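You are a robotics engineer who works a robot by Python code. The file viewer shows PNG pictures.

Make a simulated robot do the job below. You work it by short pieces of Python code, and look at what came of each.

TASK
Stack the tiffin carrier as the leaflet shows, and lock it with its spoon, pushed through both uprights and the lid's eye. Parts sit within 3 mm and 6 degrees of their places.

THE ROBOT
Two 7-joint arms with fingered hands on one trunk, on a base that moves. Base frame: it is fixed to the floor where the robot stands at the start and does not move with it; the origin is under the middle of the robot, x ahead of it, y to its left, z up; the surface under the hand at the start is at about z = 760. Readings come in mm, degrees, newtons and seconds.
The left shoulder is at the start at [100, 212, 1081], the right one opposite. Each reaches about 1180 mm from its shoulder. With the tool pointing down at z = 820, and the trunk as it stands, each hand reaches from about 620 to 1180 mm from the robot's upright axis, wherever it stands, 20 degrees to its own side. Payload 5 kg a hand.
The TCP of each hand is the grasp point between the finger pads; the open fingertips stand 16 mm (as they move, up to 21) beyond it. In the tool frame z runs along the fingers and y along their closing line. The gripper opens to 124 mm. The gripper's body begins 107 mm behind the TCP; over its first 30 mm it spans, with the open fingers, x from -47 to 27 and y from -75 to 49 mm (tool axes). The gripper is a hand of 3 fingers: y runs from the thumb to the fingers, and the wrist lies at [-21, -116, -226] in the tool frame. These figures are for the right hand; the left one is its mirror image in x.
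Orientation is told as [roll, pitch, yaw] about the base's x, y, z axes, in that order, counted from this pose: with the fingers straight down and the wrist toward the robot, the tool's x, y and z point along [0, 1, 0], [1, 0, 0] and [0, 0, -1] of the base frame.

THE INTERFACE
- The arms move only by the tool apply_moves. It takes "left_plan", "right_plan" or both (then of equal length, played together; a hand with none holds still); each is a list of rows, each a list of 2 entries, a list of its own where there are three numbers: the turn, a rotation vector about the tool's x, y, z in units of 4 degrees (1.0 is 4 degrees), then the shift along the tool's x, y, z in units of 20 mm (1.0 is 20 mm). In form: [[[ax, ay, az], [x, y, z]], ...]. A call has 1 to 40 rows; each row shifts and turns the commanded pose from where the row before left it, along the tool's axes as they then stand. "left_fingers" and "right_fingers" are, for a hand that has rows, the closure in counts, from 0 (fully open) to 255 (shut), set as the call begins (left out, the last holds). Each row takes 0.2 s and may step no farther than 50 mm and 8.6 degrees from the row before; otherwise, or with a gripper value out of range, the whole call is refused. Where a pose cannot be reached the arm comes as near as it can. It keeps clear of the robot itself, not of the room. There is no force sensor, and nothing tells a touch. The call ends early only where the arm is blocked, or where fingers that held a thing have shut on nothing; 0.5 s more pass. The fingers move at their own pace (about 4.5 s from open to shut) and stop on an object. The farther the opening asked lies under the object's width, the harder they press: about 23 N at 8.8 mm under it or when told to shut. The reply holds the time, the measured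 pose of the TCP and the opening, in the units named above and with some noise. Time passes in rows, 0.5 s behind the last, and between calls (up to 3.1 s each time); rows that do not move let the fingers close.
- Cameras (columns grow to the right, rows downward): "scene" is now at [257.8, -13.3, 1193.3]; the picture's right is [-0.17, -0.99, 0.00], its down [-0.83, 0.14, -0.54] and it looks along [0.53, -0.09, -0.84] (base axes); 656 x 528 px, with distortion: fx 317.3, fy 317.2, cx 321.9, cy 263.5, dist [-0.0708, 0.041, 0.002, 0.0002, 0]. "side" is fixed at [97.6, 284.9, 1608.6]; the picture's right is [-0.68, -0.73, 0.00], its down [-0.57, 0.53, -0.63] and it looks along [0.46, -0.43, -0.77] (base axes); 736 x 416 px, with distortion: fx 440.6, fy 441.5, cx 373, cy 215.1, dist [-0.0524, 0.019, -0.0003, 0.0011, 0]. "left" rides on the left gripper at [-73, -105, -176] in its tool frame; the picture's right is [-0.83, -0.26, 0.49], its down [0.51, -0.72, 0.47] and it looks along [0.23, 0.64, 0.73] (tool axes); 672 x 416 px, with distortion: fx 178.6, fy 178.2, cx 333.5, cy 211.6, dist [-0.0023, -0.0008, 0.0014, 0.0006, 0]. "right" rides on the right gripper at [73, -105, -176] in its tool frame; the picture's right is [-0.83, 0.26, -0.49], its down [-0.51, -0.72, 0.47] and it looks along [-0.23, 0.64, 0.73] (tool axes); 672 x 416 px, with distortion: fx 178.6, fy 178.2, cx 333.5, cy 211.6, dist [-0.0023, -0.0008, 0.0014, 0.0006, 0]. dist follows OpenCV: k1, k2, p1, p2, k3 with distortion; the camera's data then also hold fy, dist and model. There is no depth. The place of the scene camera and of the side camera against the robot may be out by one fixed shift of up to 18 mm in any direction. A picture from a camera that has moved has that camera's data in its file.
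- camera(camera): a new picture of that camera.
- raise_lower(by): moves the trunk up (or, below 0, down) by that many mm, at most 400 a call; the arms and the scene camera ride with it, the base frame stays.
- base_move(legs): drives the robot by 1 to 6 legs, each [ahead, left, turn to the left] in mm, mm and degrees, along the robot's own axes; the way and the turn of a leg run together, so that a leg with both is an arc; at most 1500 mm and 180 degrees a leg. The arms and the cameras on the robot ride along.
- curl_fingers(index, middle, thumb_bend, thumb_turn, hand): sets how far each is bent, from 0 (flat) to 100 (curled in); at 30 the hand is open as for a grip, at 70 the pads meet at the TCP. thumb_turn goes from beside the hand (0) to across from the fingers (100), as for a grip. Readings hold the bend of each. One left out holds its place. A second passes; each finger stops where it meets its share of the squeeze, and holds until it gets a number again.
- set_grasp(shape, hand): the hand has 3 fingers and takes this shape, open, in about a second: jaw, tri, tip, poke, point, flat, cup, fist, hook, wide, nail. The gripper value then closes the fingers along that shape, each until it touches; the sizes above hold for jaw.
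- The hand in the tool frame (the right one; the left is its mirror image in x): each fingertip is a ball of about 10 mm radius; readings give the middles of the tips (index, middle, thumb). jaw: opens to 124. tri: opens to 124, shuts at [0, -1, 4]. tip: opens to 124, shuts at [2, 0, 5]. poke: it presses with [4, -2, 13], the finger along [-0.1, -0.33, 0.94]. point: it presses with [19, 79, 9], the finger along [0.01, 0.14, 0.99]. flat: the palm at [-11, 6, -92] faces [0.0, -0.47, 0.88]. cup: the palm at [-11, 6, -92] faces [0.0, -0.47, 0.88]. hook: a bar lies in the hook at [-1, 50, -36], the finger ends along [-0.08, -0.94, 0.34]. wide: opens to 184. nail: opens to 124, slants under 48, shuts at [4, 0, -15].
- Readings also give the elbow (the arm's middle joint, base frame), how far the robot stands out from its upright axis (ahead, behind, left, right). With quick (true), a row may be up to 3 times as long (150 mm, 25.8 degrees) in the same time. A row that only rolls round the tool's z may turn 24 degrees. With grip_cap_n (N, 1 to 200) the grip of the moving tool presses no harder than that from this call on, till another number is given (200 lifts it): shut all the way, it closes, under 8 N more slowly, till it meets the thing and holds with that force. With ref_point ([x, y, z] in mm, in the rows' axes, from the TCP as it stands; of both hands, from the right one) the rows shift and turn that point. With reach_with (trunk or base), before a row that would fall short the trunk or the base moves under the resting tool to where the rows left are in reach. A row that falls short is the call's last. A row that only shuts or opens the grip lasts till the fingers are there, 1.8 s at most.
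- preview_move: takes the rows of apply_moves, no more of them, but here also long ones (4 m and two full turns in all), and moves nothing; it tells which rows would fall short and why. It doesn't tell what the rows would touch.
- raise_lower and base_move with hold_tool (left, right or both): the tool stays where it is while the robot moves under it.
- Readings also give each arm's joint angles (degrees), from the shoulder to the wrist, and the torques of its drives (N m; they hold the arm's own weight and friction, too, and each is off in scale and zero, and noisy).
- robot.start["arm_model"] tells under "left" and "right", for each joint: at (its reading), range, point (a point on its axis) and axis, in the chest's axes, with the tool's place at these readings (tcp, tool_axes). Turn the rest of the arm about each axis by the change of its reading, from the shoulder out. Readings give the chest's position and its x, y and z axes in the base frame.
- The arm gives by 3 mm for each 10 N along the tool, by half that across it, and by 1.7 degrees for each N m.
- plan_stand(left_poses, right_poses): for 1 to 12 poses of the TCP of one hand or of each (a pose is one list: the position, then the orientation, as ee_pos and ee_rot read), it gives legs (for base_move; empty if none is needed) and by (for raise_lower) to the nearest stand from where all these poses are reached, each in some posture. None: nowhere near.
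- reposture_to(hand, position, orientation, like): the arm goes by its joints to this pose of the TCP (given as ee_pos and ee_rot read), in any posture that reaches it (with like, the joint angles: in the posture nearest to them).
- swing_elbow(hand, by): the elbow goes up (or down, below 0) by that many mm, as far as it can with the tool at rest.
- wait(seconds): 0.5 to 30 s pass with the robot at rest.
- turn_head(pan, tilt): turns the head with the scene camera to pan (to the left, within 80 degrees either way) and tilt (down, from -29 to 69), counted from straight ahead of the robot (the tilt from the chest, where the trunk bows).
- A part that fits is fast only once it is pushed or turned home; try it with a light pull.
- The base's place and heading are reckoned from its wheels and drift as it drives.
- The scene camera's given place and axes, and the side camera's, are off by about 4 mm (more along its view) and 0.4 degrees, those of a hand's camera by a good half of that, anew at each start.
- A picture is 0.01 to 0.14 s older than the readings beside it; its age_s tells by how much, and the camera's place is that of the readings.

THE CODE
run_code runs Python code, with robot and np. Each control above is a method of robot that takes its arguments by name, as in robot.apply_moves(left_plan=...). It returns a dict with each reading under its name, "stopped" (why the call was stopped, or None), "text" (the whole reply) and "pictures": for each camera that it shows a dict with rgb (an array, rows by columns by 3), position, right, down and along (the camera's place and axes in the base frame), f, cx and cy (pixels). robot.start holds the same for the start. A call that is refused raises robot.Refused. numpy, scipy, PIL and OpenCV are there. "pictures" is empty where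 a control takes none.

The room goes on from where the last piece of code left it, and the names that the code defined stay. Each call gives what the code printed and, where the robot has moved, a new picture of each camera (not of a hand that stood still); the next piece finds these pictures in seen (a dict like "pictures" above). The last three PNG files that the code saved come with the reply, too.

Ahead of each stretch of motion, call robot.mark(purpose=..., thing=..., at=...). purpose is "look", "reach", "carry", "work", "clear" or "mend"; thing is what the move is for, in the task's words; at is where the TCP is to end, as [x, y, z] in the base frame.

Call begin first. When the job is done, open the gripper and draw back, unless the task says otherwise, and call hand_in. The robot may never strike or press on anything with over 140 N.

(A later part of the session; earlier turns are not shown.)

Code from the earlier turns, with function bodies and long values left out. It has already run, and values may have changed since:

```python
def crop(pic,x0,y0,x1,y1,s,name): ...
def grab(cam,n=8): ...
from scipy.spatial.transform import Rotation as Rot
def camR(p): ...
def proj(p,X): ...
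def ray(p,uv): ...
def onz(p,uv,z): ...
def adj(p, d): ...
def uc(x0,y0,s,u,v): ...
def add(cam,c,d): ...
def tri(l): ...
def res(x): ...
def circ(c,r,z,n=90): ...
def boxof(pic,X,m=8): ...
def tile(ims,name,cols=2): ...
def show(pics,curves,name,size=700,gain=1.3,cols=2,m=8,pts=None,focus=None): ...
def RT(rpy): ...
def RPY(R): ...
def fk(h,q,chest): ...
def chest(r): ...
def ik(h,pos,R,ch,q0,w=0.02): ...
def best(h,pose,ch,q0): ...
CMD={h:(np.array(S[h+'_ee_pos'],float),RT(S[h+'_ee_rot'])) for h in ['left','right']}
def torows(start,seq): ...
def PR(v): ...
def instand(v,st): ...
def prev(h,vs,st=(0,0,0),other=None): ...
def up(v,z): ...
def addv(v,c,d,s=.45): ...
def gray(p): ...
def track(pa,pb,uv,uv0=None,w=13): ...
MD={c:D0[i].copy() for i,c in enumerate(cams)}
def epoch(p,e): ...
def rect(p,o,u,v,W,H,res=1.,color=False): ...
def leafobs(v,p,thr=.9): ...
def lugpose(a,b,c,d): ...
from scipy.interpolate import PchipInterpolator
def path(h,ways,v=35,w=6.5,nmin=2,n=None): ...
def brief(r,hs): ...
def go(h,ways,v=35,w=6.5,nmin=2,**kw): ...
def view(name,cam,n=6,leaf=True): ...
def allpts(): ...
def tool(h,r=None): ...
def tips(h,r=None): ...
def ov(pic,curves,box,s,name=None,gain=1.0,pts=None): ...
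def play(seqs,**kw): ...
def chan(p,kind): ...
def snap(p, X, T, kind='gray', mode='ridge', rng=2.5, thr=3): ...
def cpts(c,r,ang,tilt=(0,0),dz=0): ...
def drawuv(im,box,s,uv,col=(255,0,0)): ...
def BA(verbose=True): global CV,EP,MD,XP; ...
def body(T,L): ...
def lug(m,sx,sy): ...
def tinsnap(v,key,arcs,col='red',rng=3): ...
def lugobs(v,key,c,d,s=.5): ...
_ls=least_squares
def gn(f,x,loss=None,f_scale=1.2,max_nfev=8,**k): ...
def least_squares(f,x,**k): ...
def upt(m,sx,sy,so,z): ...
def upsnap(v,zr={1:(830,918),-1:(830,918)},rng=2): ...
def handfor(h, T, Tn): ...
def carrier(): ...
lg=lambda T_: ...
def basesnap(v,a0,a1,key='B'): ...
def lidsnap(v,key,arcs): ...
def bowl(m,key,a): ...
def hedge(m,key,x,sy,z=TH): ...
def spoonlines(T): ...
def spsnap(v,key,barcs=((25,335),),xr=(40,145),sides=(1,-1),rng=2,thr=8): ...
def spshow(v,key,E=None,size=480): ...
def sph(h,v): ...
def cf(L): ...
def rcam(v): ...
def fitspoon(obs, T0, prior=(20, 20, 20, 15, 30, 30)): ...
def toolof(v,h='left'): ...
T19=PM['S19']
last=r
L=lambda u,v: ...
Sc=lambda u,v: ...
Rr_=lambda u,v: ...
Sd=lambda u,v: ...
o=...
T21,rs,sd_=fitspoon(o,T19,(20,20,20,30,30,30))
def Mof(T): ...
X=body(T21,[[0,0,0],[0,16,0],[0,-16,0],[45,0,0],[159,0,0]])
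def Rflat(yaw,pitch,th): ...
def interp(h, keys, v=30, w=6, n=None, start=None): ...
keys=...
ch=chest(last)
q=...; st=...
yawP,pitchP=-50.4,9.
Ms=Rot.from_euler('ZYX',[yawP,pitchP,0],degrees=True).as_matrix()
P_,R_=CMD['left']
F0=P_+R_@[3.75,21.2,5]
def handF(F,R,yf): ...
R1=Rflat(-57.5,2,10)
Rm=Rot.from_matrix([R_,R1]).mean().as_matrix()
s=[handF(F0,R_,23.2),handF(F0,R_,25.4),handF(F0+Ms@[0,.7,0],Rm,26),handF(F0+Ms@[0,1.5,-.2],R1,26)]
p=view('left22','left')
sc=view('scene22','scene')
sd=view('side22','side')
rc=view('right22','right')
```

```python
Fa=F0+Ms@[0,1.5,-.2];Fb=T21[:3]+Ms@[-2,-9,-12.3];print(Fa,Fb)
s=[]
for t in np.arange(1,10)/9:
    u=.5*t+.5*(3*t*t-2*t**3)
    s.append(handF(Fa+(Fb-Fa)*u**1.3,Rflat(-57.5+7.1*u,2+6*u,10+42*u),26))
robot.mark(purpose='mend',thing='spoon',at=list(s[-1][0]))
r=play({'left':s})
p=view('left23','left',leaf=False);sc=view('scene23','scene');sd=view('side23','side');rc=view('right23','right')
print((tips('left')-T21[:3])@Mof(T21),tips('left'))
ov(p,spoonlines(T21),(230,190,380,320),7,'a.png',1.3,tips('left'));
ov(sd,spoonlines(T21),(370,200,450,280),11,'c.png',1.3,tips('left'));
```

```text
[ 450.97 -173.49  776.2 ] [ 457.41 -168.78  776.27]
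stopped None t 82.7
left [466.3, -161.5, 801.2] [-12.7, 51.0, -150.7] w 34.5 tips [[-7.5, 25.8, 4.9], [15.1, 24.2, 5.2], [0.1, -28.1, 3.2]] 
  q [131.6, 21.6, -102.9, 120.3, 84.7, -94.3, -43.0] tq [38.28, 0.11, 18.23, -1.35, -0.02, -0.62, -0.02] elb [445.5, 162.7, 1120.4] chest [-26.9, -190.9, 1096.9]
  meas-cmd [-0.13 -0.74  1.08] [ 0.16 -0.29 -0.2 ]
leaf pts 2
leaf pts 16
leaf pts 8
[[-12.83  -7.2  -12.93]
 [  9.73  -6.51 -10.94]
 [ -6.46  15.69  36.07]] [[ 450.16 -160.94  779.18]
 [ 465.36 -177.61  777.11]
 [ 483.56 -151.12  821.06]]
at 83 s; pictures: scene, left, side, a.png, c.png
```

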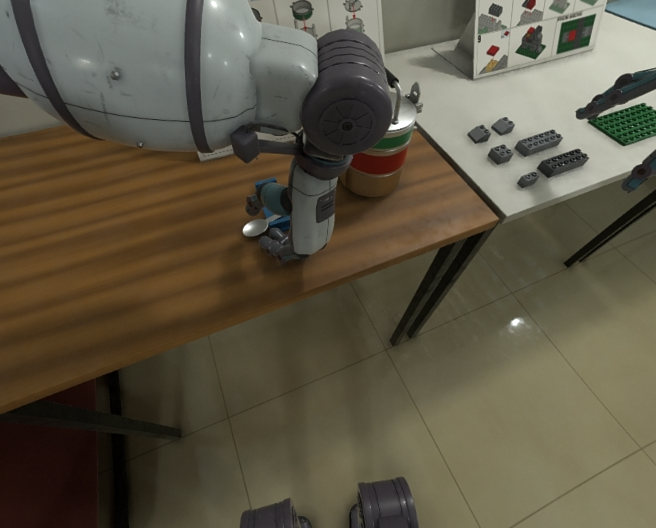

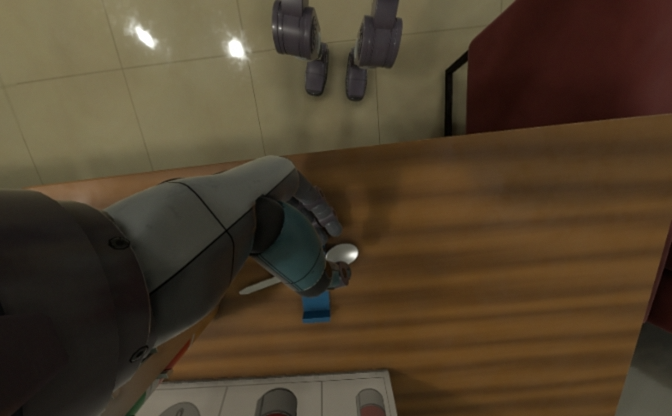

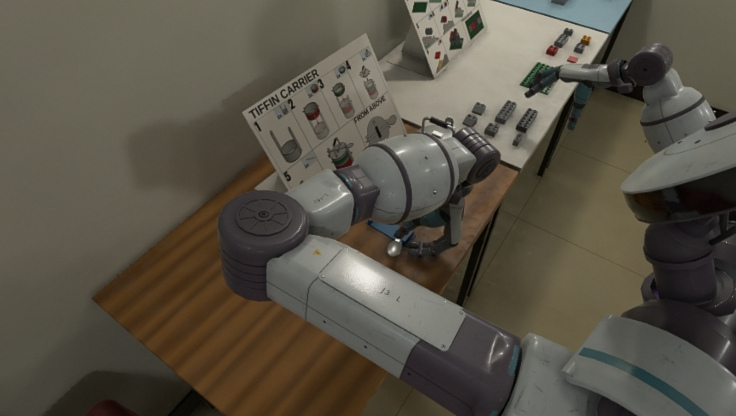

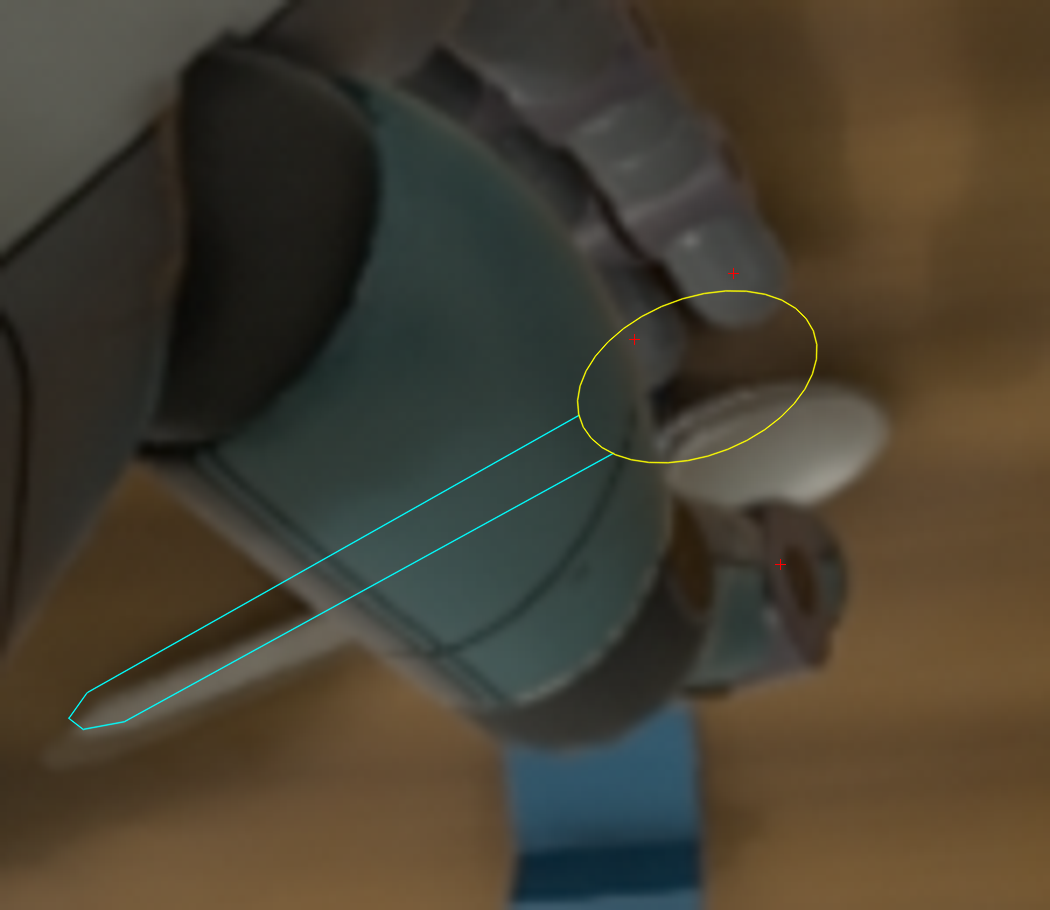

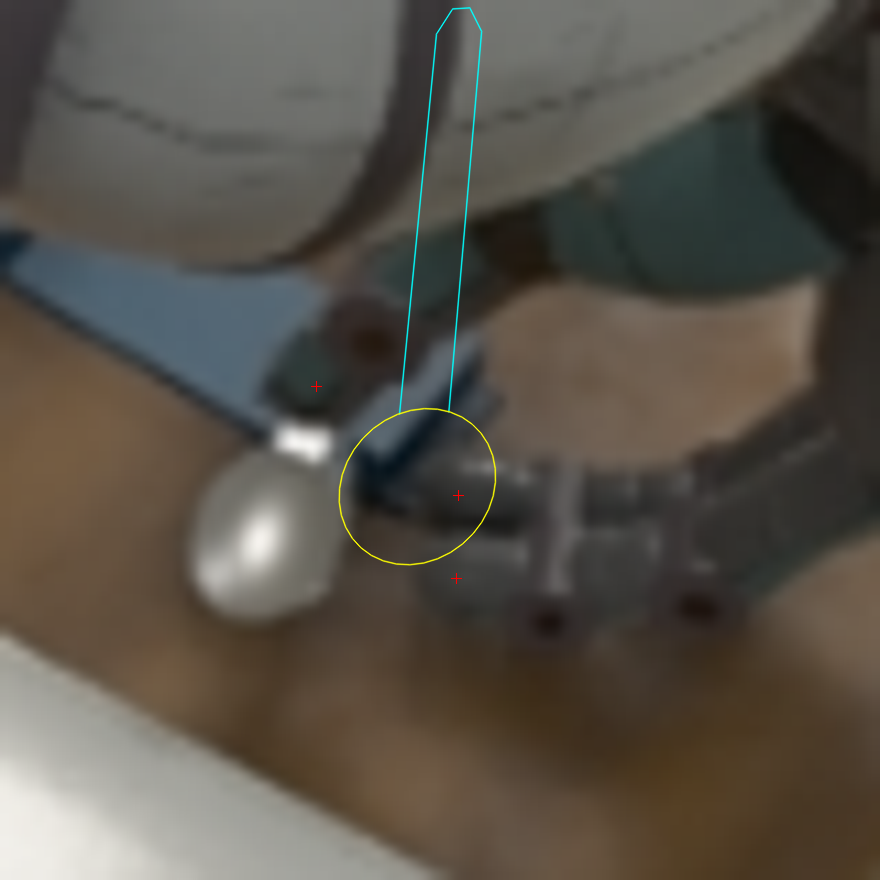

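```python
ov(sc,[],(225,175,335,275),9,'a.png',1.3);
ov(rc,[],(0,80,130,190),8,'b.png',1.3);
L=lambda u,v:uc(230,190,7,u,v);Sd=lambda u,v:uc(370,200,11,u,v)
o=[(p,'tip',L(70,717))]+[(p,'bowl',L(*u)) for u in[(888,428),(800,382),(700,412),(655,455),(700,498),(850,482)]]+[(sd,'bowl',Sd(*u)) for u in[(188,548),(252,619),(335,570),(225,462),(347,510)]]
T23,rs,sd_=fitspoon(o,np.array([478,-145,765,0,0,-60.]),(20,20,20,10,10,30));print(T23,rs,sd_)
print('yaw,pitch,roll',Rot.from_matrix(Mof(T23)).as_euler('ZYX',degrees=True));print(body(T23,[[0,0,0],[23,0,0],[45,0,0],[80,0,0],[159,0,0]]))
```

```text
[ 490.91 -148.47  762.97   -4.24   10.31  -61.69] [ 0.01 -0.06  0.72 -0.58  0.12  1.29 -2.83 -0.21  0.28 -0.16  0.33  1.37 -0.18] [1.21 0.71 1.77 1.58 2.83 0.37]
yaw,pitch,roll [-61.8    1.15 -11.08]
[[ 490.91 -148.47  762.97]
 [ 501.78 -168.74  762.51]
 [ 512.17 -188.13  762.07]
 [ 528.7  -218.97  761.37]
 [ 566.02 -288.58  759.78]]
at 83 s; pictures: a.png, b.png
```

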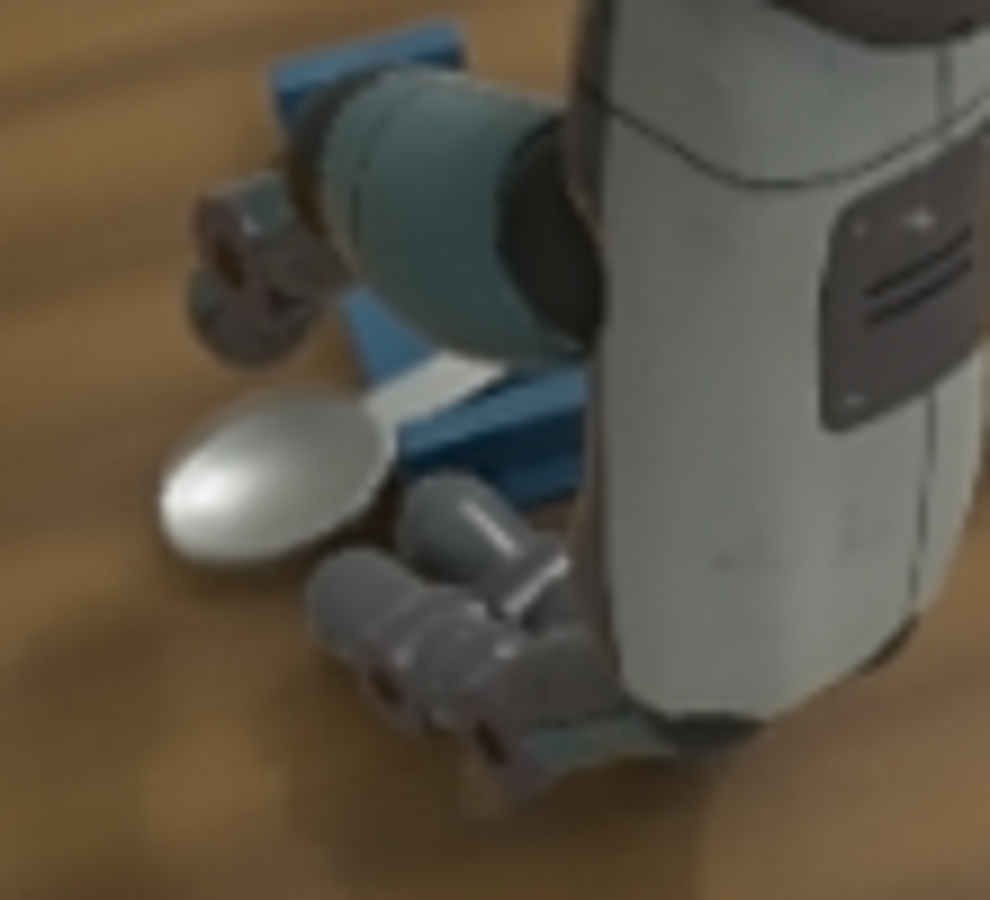

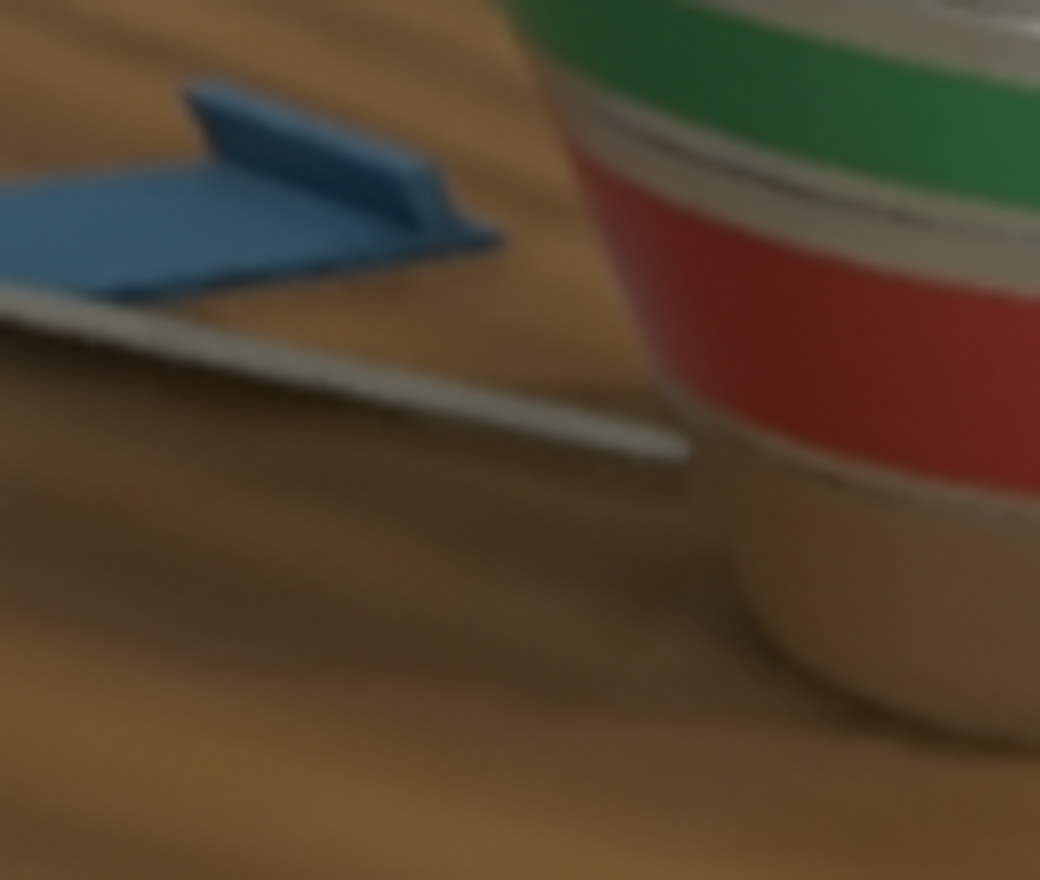

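```python
Sc=lambda u,v:uc(225,175,9,u,v);Rr_=lambda u,v:uc(0,80,8,u,v)
o=[(p,'tip',L(70,717)),(rc,'e+',Rr_(400,378))]+[(p,'bowl',L(*u)) for u in[(888,428),(655,455),(700,498),(850,482)]]+[(sd,'bowl',Sd(*u)) for u in[(188,548),(252,619),(335,570),(225,462),(347,510)]]+[(sc,'bowl',Sc(*u)) for u in[(160,503),(235,566),(335,527),(393,450),(300,391),(205,432)]]+[(sc,'e+',Sc(400,376)),(sc,'e-',Sc(450,398))]
T23,rs,sd_=fitspoon(o,np.array([488,-148,765,0,0,-62.]),(20,20,20,3,3,30));print(T23,rs,sd_)
ZT=759.8
# table edge
E0=onz(CV['scene11'],[(100,377),(480,229)],ZT);print(E0)
ed=(E0[0]-E0[1])/np.linalg.norm(E0[0]-E0[1]);X=E0[1]+np.arange(0,800,25.)[:,None]*ed;ob=[]
for v in['scene0','scene11','left7','left15','left23','left13','side15','right15']:
    k=(X-CV[v]['position'])@CV[v]['along']>60
    e=snap(CV[v],X[k],np.tile(ed,(k.sum(),1)),'red','edge',4,3);ob.append((CV[v],X[k][e[:,0].astype(int)],e))
nrm=np.array([ed[1],-ed[0],0])
def f(x): return np.concatenate([((proj(c_,X_+nrm*(x[0]+x[1]*((X_-E0[1])@ed)[:,None]/400)+[0,0,x[2]])-e[:,1:3])*e[:,3:5]).sum(1) for c_,X_,e in ob if len(e)])
s_=_ls(f,np.zeros(3),loss='cauchy',f_scale=.5);print(s_.x,np.median(np.abs(s_.fun)),[len(o_[2]) for o_ in ob])
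Ea=E0[1]+nrm*s_.x[0];Eb=E0[1]+400*ed+nrm*(s_.x[0]+s_.x[1]);ed=(Eb-Ea)/np.linalg.norm(Eb-Ea);nrm=np.array([ed[1],-ed[0],0]);print(Ea,Eb,np.degrees(np.arctan2(nrm[1],nrm[0])))
inside=lambda X:(np.atleast_2d(X)-Ea)@nrm
print(inside(T23[:3]))
keys=[PR([488,-148,820,0,0,-140]),PR([488,-148,778,0,0,-140]),PR([345,-75,778,0,0,-105]),PR([345,-75,830,0,0,-105]),(np.array([290,-110,800.]),Rflat(-27,0,50)),(np.array([290,-110,765.]),Rflat(-27,0,85)),(np.array([312,-65,765.]),Rflat(-27,0,88)),(np.array([400,-80,880.]),Rflat(-45,0,90)),(cf([0,230,921])[0],Rflat(-77.7,0,90))]
print(robot.preview_move(left_plan=torows(CMD['left'],keys))['text'])
def chk(keys):
    q=np.array(last['left_joint angles']);ch=chest(last);st=CMD['left']
    for k in keys:
        for P_,R_ in interp('left',[k],n=5,start=st): q,e=ik('left',P_,R_,ch,q)
        st=k;J=fk('left',q,ch)[2];print(q.round(0),round(e,1),'elbow',J[3].round(0),'wrist',J[5].round(0),'cam',(P_+R_@[-73,-105,-176]).round(0))
chk(keys)
```

```text
[ 491.01 -147.69  765.95    3.79   -3.02  -62.03] [ 0.05 -0.03  0.5  -0.04  1.67 -3.84 -2.58  0.12  0.23  0.07  0.2  -0.12  0.2   0.79 -0.03  0.16  0.79  0.52 -0.83 -1.05] [0.72 0.36 1.06 1.52 2.61 0.31]
[[ 283.05   76.87  759.8 ]
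 [ 426.41 -530.35  759.8 ]]
[  3.89   4.63 -19.61] 0.2160170608984422 [14, 28, 1, 7, 0, 7, 22, 0]
[ 430.2  -529.46  759.8 ] [ 342.79 -139.1   759.8 ] 12.621541605046016
[142.76]
every row is in reach
left fingertips at the last pose, as now bent (base frame): [[533.0, -138.0, 895.0], [538.0, -160.0, 896.0], [533.0, -146.0, 949.0]]
[118.  40. -84. 106. 120. -83. -76.] 0.0 elbow [ 377.  298. 1031.] wrist [ 590.  -90. 1046.] cam [522. -25. 996.]
[115.  40. -85. 105. 117. -81. -78.] 0.0 elbow [ 375.  297. 1012.] wrist [ 590.  -90. 1004.] cam [522. -25. 954.]
[112.  65. -87. 136. 102. -58. -41.] 0.0 elbow [ 221.  438. 1030.] wrist [ 396.   31. 1004.] cam [302.  45. 954.]
[116.  65. -84. 137. 108. -61. -39.] 0.0 elbow [ 222.  439. 1049.] wrist [ 396.   31. 1056.] cam [ 302.   45. 1006.]
[ 128.   26. -101.  143.   83.  -96.    1.] 0.0 elbow [ 436.  197. 1093.] wrist [ 264. -207. 1034.] cam [ 194. -137.  994.]
[ 127.    2. -119.  132.   84. -115.   17.] 0.0 elbow [ 469.    7. 1071.] wrist [ 212. -311.  900.] cam [ 150. -225.  885.]
[ 129.    7. -123.  134.   80. -115.   15.] 0.0 elbow [ 469.   46. 1085.] wrist [ 230. -272.  889.] cam [ 169. -185.  876.]
[ 144.   11. -118.  139.   75. -113.   -9.] 0.0 elbow [ 448.   80. 1213.] wrist [ 256. -255.  996.] cam [ 224. -153.  985.]
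[ 154.   18. -122.  137.   51.  -91.  -44.] 0.0 elbow [ 411.  140. 1283.] wrist [ 314. -216. 1037.] cam [ 342. -113. 1026.]
at 83 s; pictures: scene, side
```

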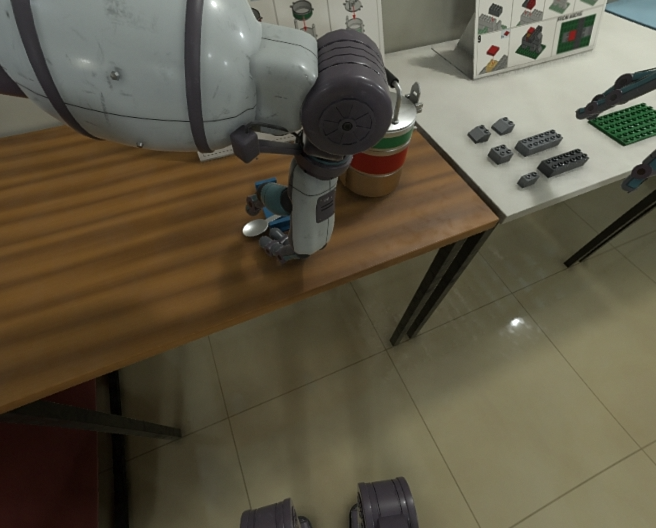

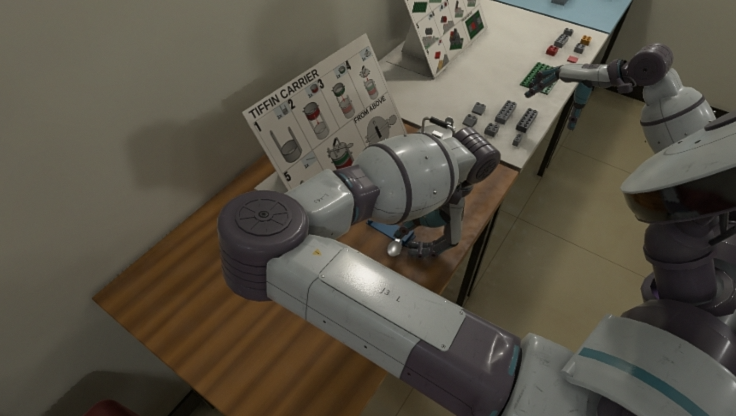

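```python
PK=np.array([-4,-2,13.]);FD=np.array([.1,-.33,.94]);BC=PK-9.5*FD   # ball centre of the poking finger
def pokepose(xy,z,yaw,th=-15):
    R_=Rflat(yaw+90,0,th);return (np.array([xy[0],xy[1],z+9.5])-R_@BC,R_)
k1=(CMD['left'][0]+[3,2,28],Rflat(-50,7,44));k2=pokepose(T23[:2],800,-125)
robot.mark(purpose='mend',thing='spoon',at=list(pokepose(T23[:2],766,-125)[0]))
r=play({'left':interp('left',[k1,k2],v=18,w=7)})
r=robot.set_grasp(shape='poke',hand='left');last=r;brief(r,['left'])
p=view('left24','left',leaf=False);sc=view('scene24','scene');sd=view('side24','side');rc=view('right24','right')
ov(p,spoonlines(T23),(240,180,400,330),7,'a.png',1.3,tips('left'));
ov(sc,spoonlines(T23),(215,150,345,260),9,'b.png',1.3,tips('left'));
ov(sd,spoonlines(T23),(360,180,450,270),10,'c.png',1.3,tips('left'));
```

```text
stopped None t 86.4
left [497.2, -148.1, 813.4] [0.0, -15.0, -125.3] w 35.1 tips [[-7.5, 25.8, 4.9], [15.3, 27.4, 4.9], [0.1, -28.1, 3.2]] 
  q [110.4, 44.6, -79.1, 103.0, 128.3, -74.1, -74.3] tq [42.75, 1.3, 22.56, 1.77, 1.76, 0.25, 0.35] elb [344.4, 332.5, 994.2] chest [-26.9, -191.1, 1097.4]
  meas-cmd [0.91 0.66 0.26] [ 0.  -0.  -0.3]
stopped None t 88.0
left [497.2, -147.9, 813.3] [0.1, -14.9, -125.3] w 0.2 tips [[-3.9, 5.7, 4.8], [13.0, -3.6, -50.8], [-14.9, 1.6, -46.4]] 
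  q [110.4, 44.6, -79.1, 103.0, 128.3, -74.1, -74.3] tq [40.25, 1.41, 22.79, 3.25, 1.66, 0.21, 0.08] elb [344.4, 332.5, 994.2] chest [-26.8, -190.9, 1097.4]
leaf pts 10
leaf pts 17
leaf pts 8
at 88 s; pictures: scene, left, side, a.png, b.png, c.png
```

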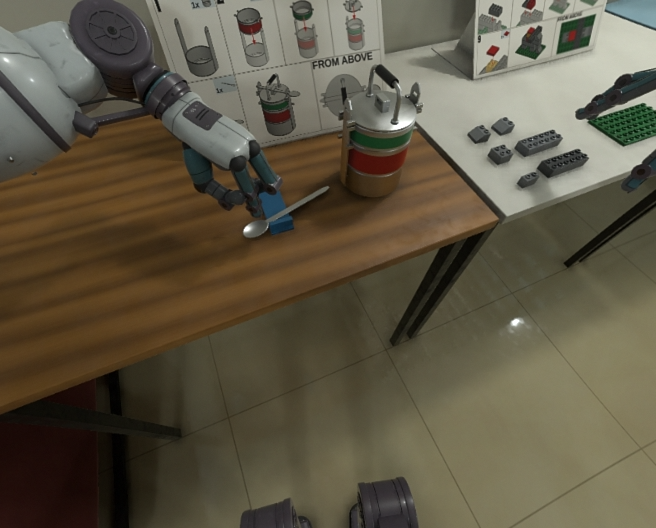

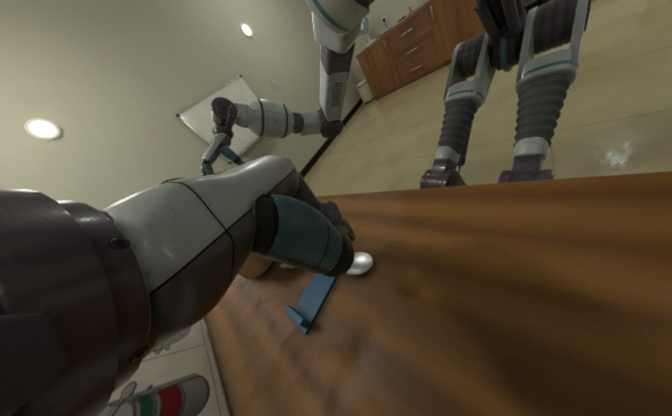

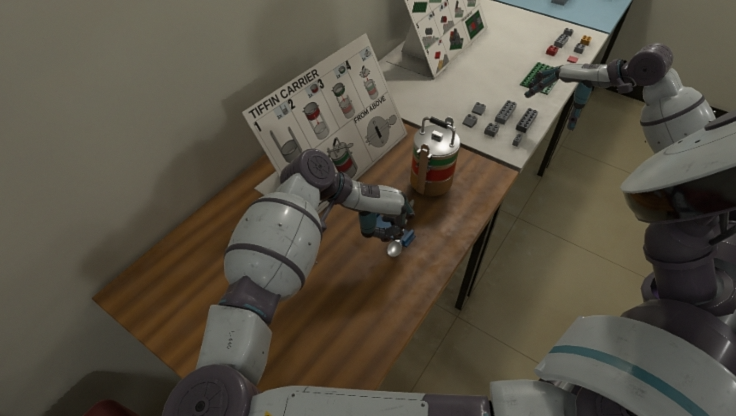

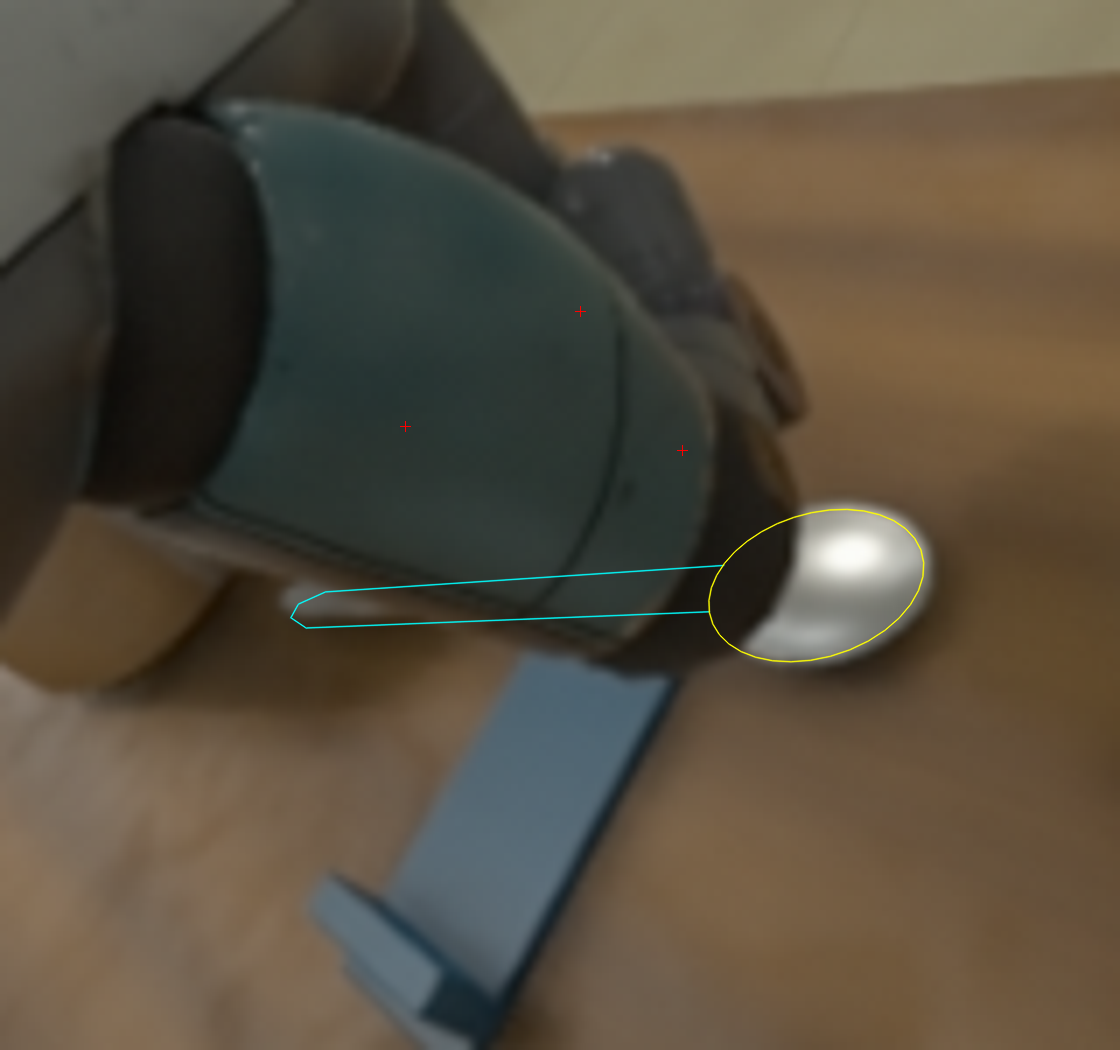

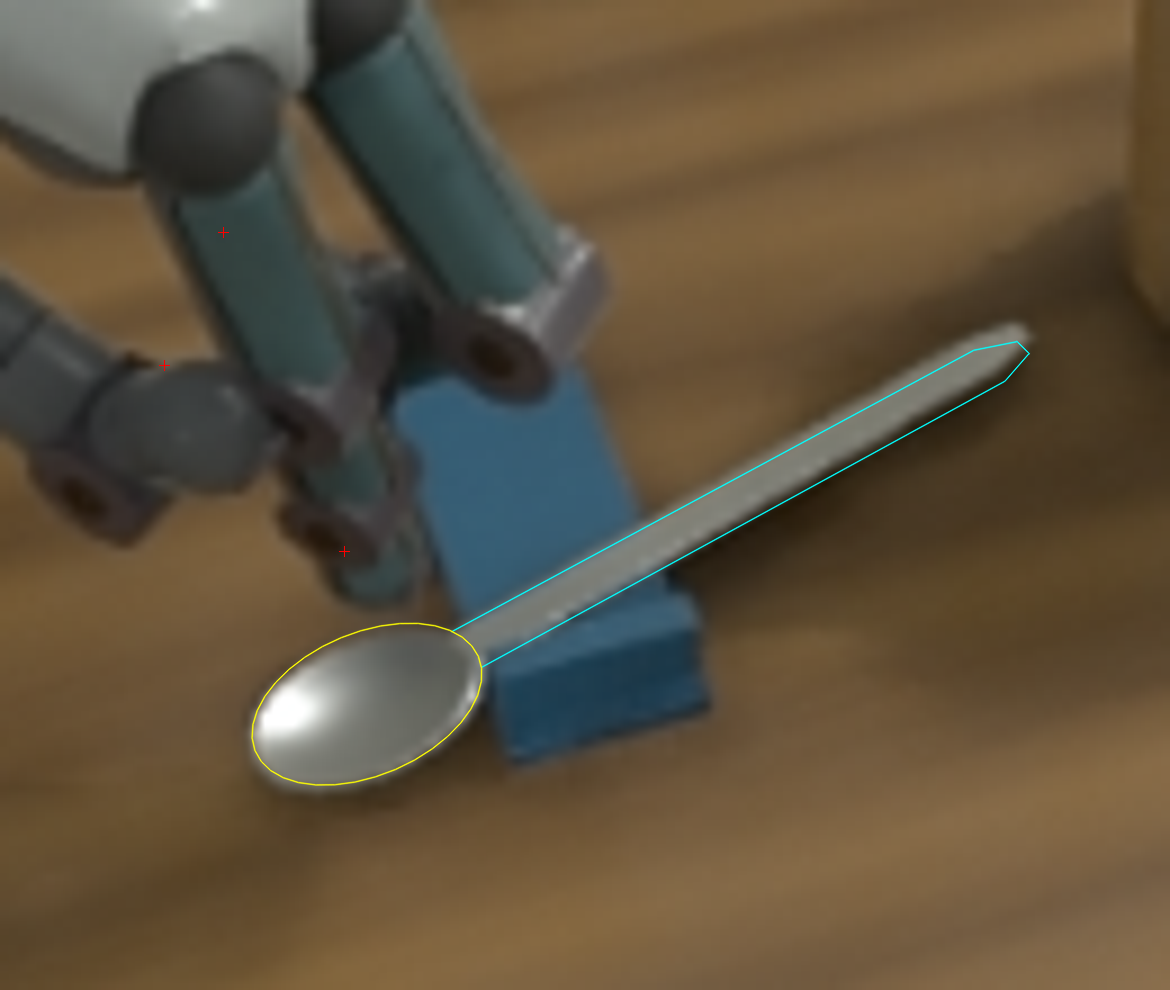

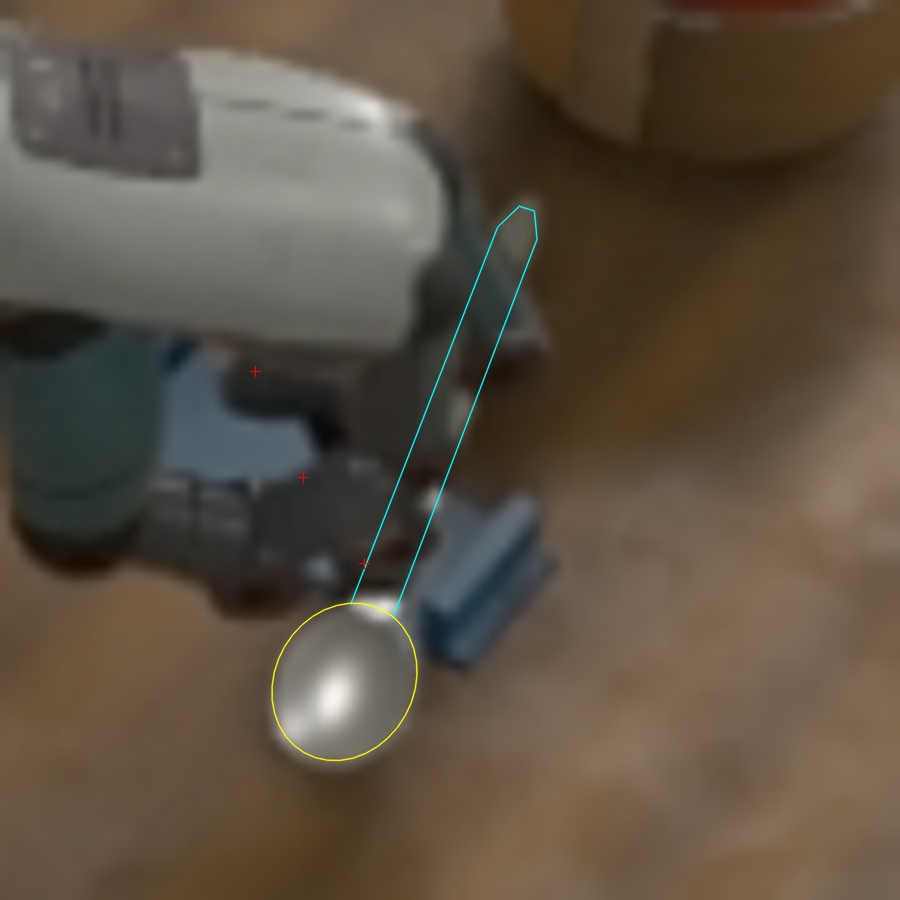

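```python
BC=np.array([-3.9,5.0,4.8]);xy0=T23[:2]+[-.8,.8]
k=pokepose(xy0,764.5,-125)
r=play({'left':interp('left',[k],v=10)});print(tips('left')[0])
def look3(T,bs=(215,150,345,260),bd=(360,180,450,270)):
    global p,sc,sd,rc
    p,sc,sd,rc=[adj(grab(c_,4),MD[c_]) for c_ in['left','scene','side','right']]
    tile([ov(sc,spoonlines(T),bs,7,None,1.3,tips('left')),ov(sd,spoonlines(T),bd,7,None,1.3,tips('left'))],'a.png',2)
look3(T23)
tile([ov(CV['right24'],spoonlines(T23),(0,100,110,160),8,None,1.3),ov(rc,spoonlines(T23),(0,100,110,160),8,None,1.3)],'b.png',1)
```

```text
stopped None t 89.5
left [496.8, -143.7, 777.2] [0.0, -14.9, -125.3] w 0.2 tips [[-5.1, 1.0, 3.9], [13.5, -4.3, -56.1], [-8.0, -3.6, -49.5]] 
  q [108.0, 44.8, -80.3, 102.1, 126.8, -73.0, -76.9] tq [41.14, 3.22, 21.72, 3.39, 1.48, 0.26, 0.01] elb [341.0, 331.3, 976.1] chest [-26.3, -190.6, 1098.0]
  meas-cmd [-0.08  0.45 -0.14] [ 0.   0.1 -0.3]
[ 491.5  -142.36  773.69]
at 90 s; pictures: scene, left, side, a.png, b.png
```

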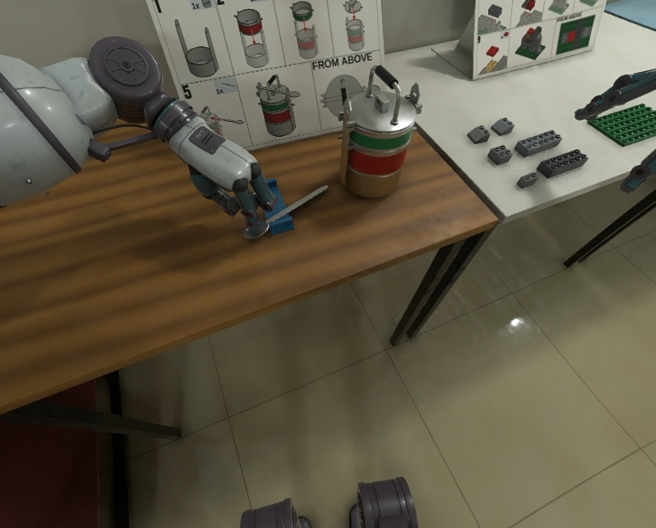

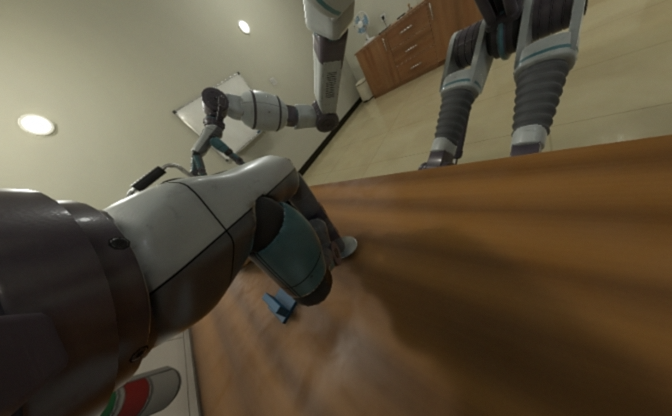

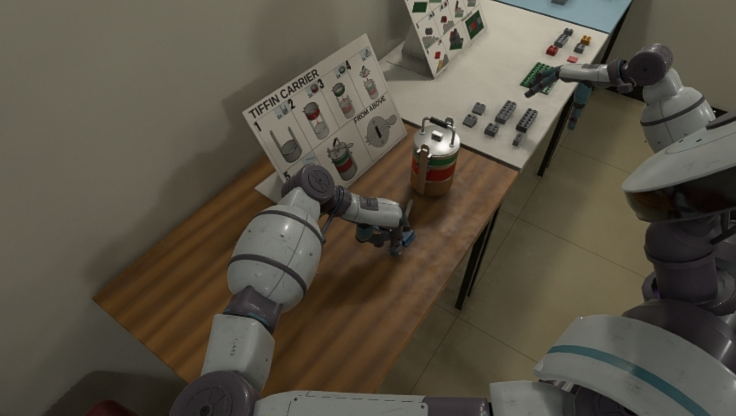

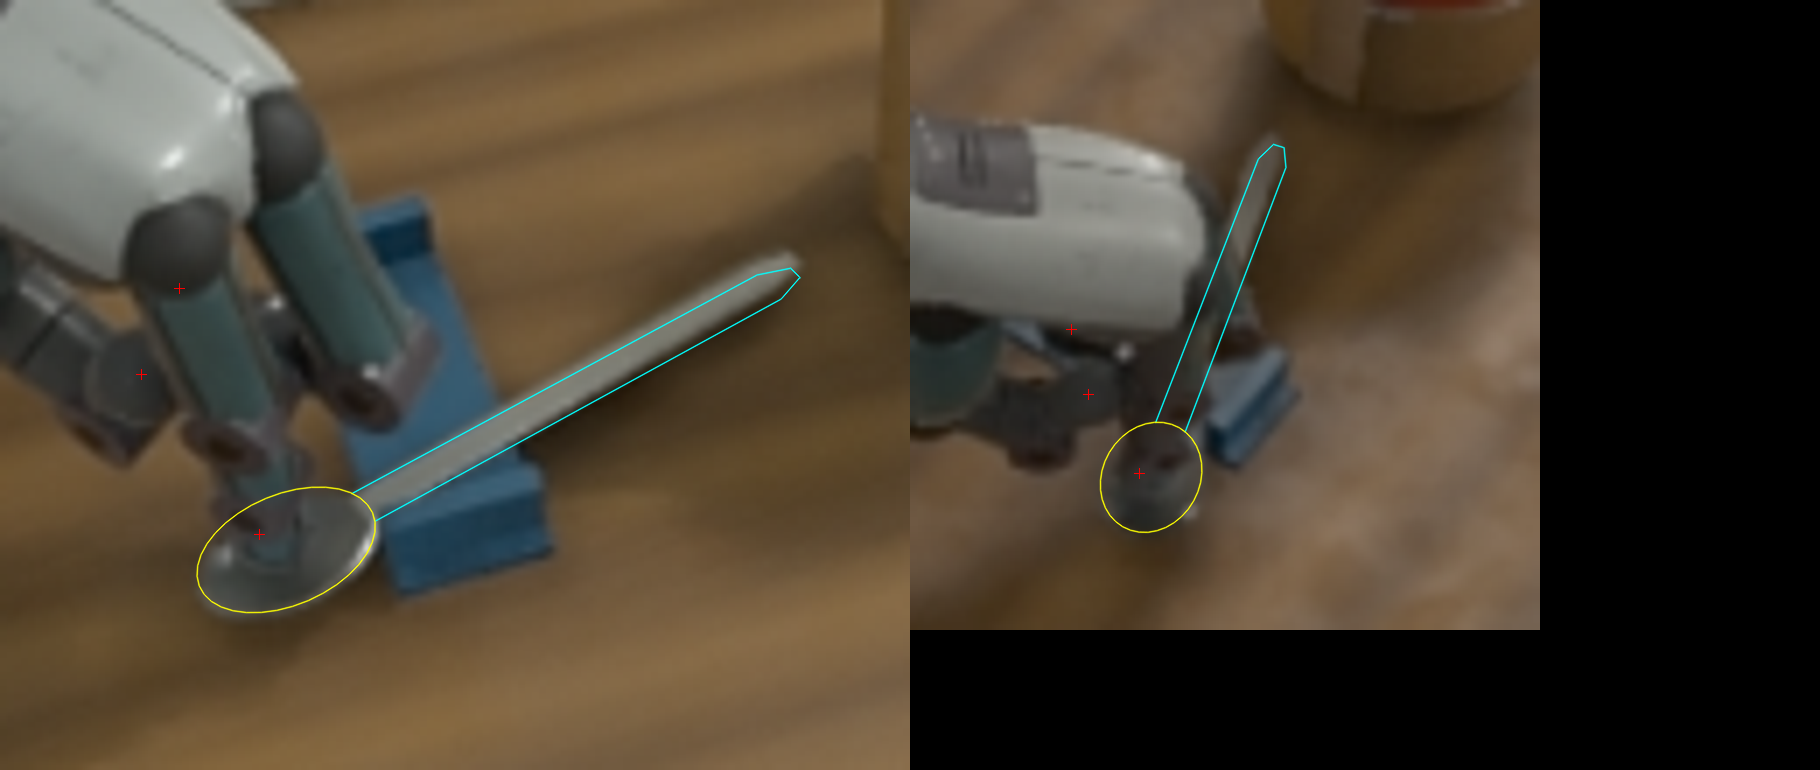

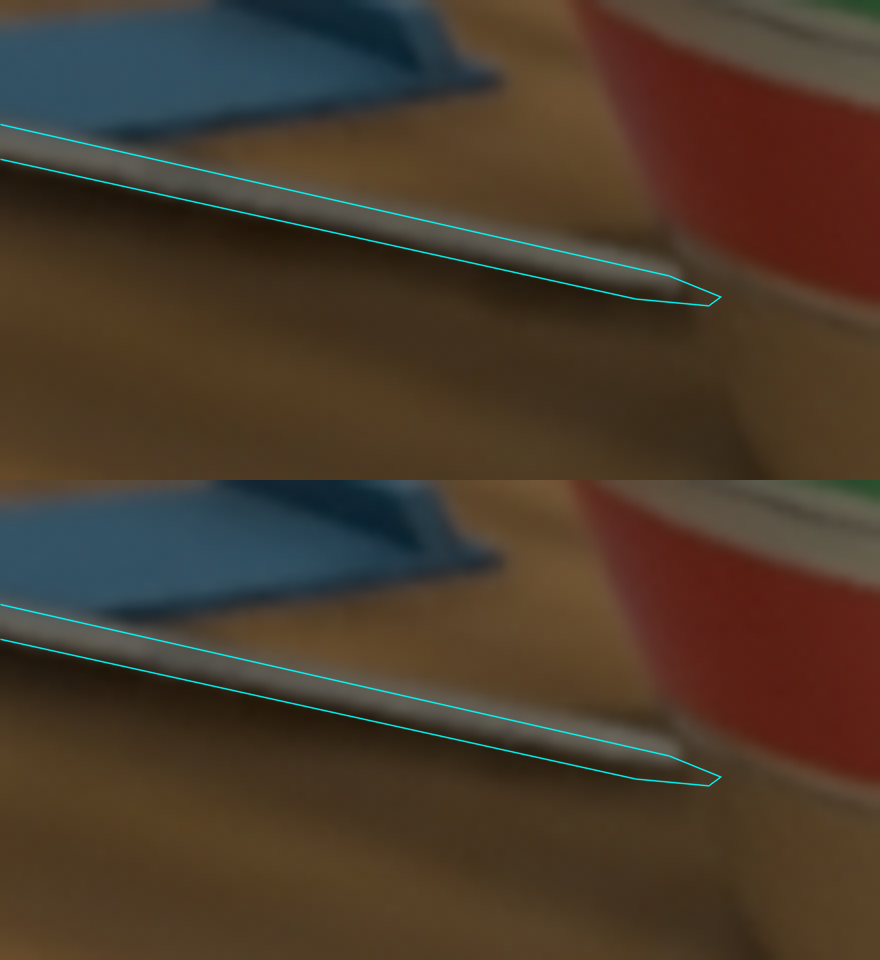

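```python
BC=np.array([-5.1,1.0,3.9]);b0=CMD['left'][0]+CMD['left'][1]@BC;zb=b0[2]-9.5-1.0;print(b0)
dirv=lambda a:np.array([np.cos(np.radians(a)),np.sin(np.radians(a))])
s=[pokepose(b0[:2],zb,-125)]+[pokepose(b0[:2]+d*dirv(135),zb,-125+d*.25) for d in(2,6,12,19,26,32,35)]
robot.mark(purpose='mend',thing='spoon',at=[345,-70,776])
r=play({'left':s});print(tips('left')[0])
look3(T23,(195,160,335,270),(360,190,450,290))
```

```text
[ 491.57 -142.84  773.83]
stopped None t 91.6
left [473.2, -118.0, 777.0] [0.2, -15.0, -116.6] w 0.2 tips [[-5.1, 1.0, 3.9], [13.5, -4.3, -56.1], [-8.0, -3.6, -49.5]] 
  q [106.9, 52.1, -80.6, 109.6, 125.4, -65.3, -71.7] tq [35.37, 4.27, 21.8, 0.88, 1.5, -0.02, 0.13] elb [292.8, 374.5, 985.5] chest [-27.1, -190.4, 1096.9]
  meas-cmd [0.93 0.58 0.66] [ 0.2  -0.   -0.35]
[ 467.77 -117.49  773.47]
at 92 s; pictures: scene, left, side, a.png
```

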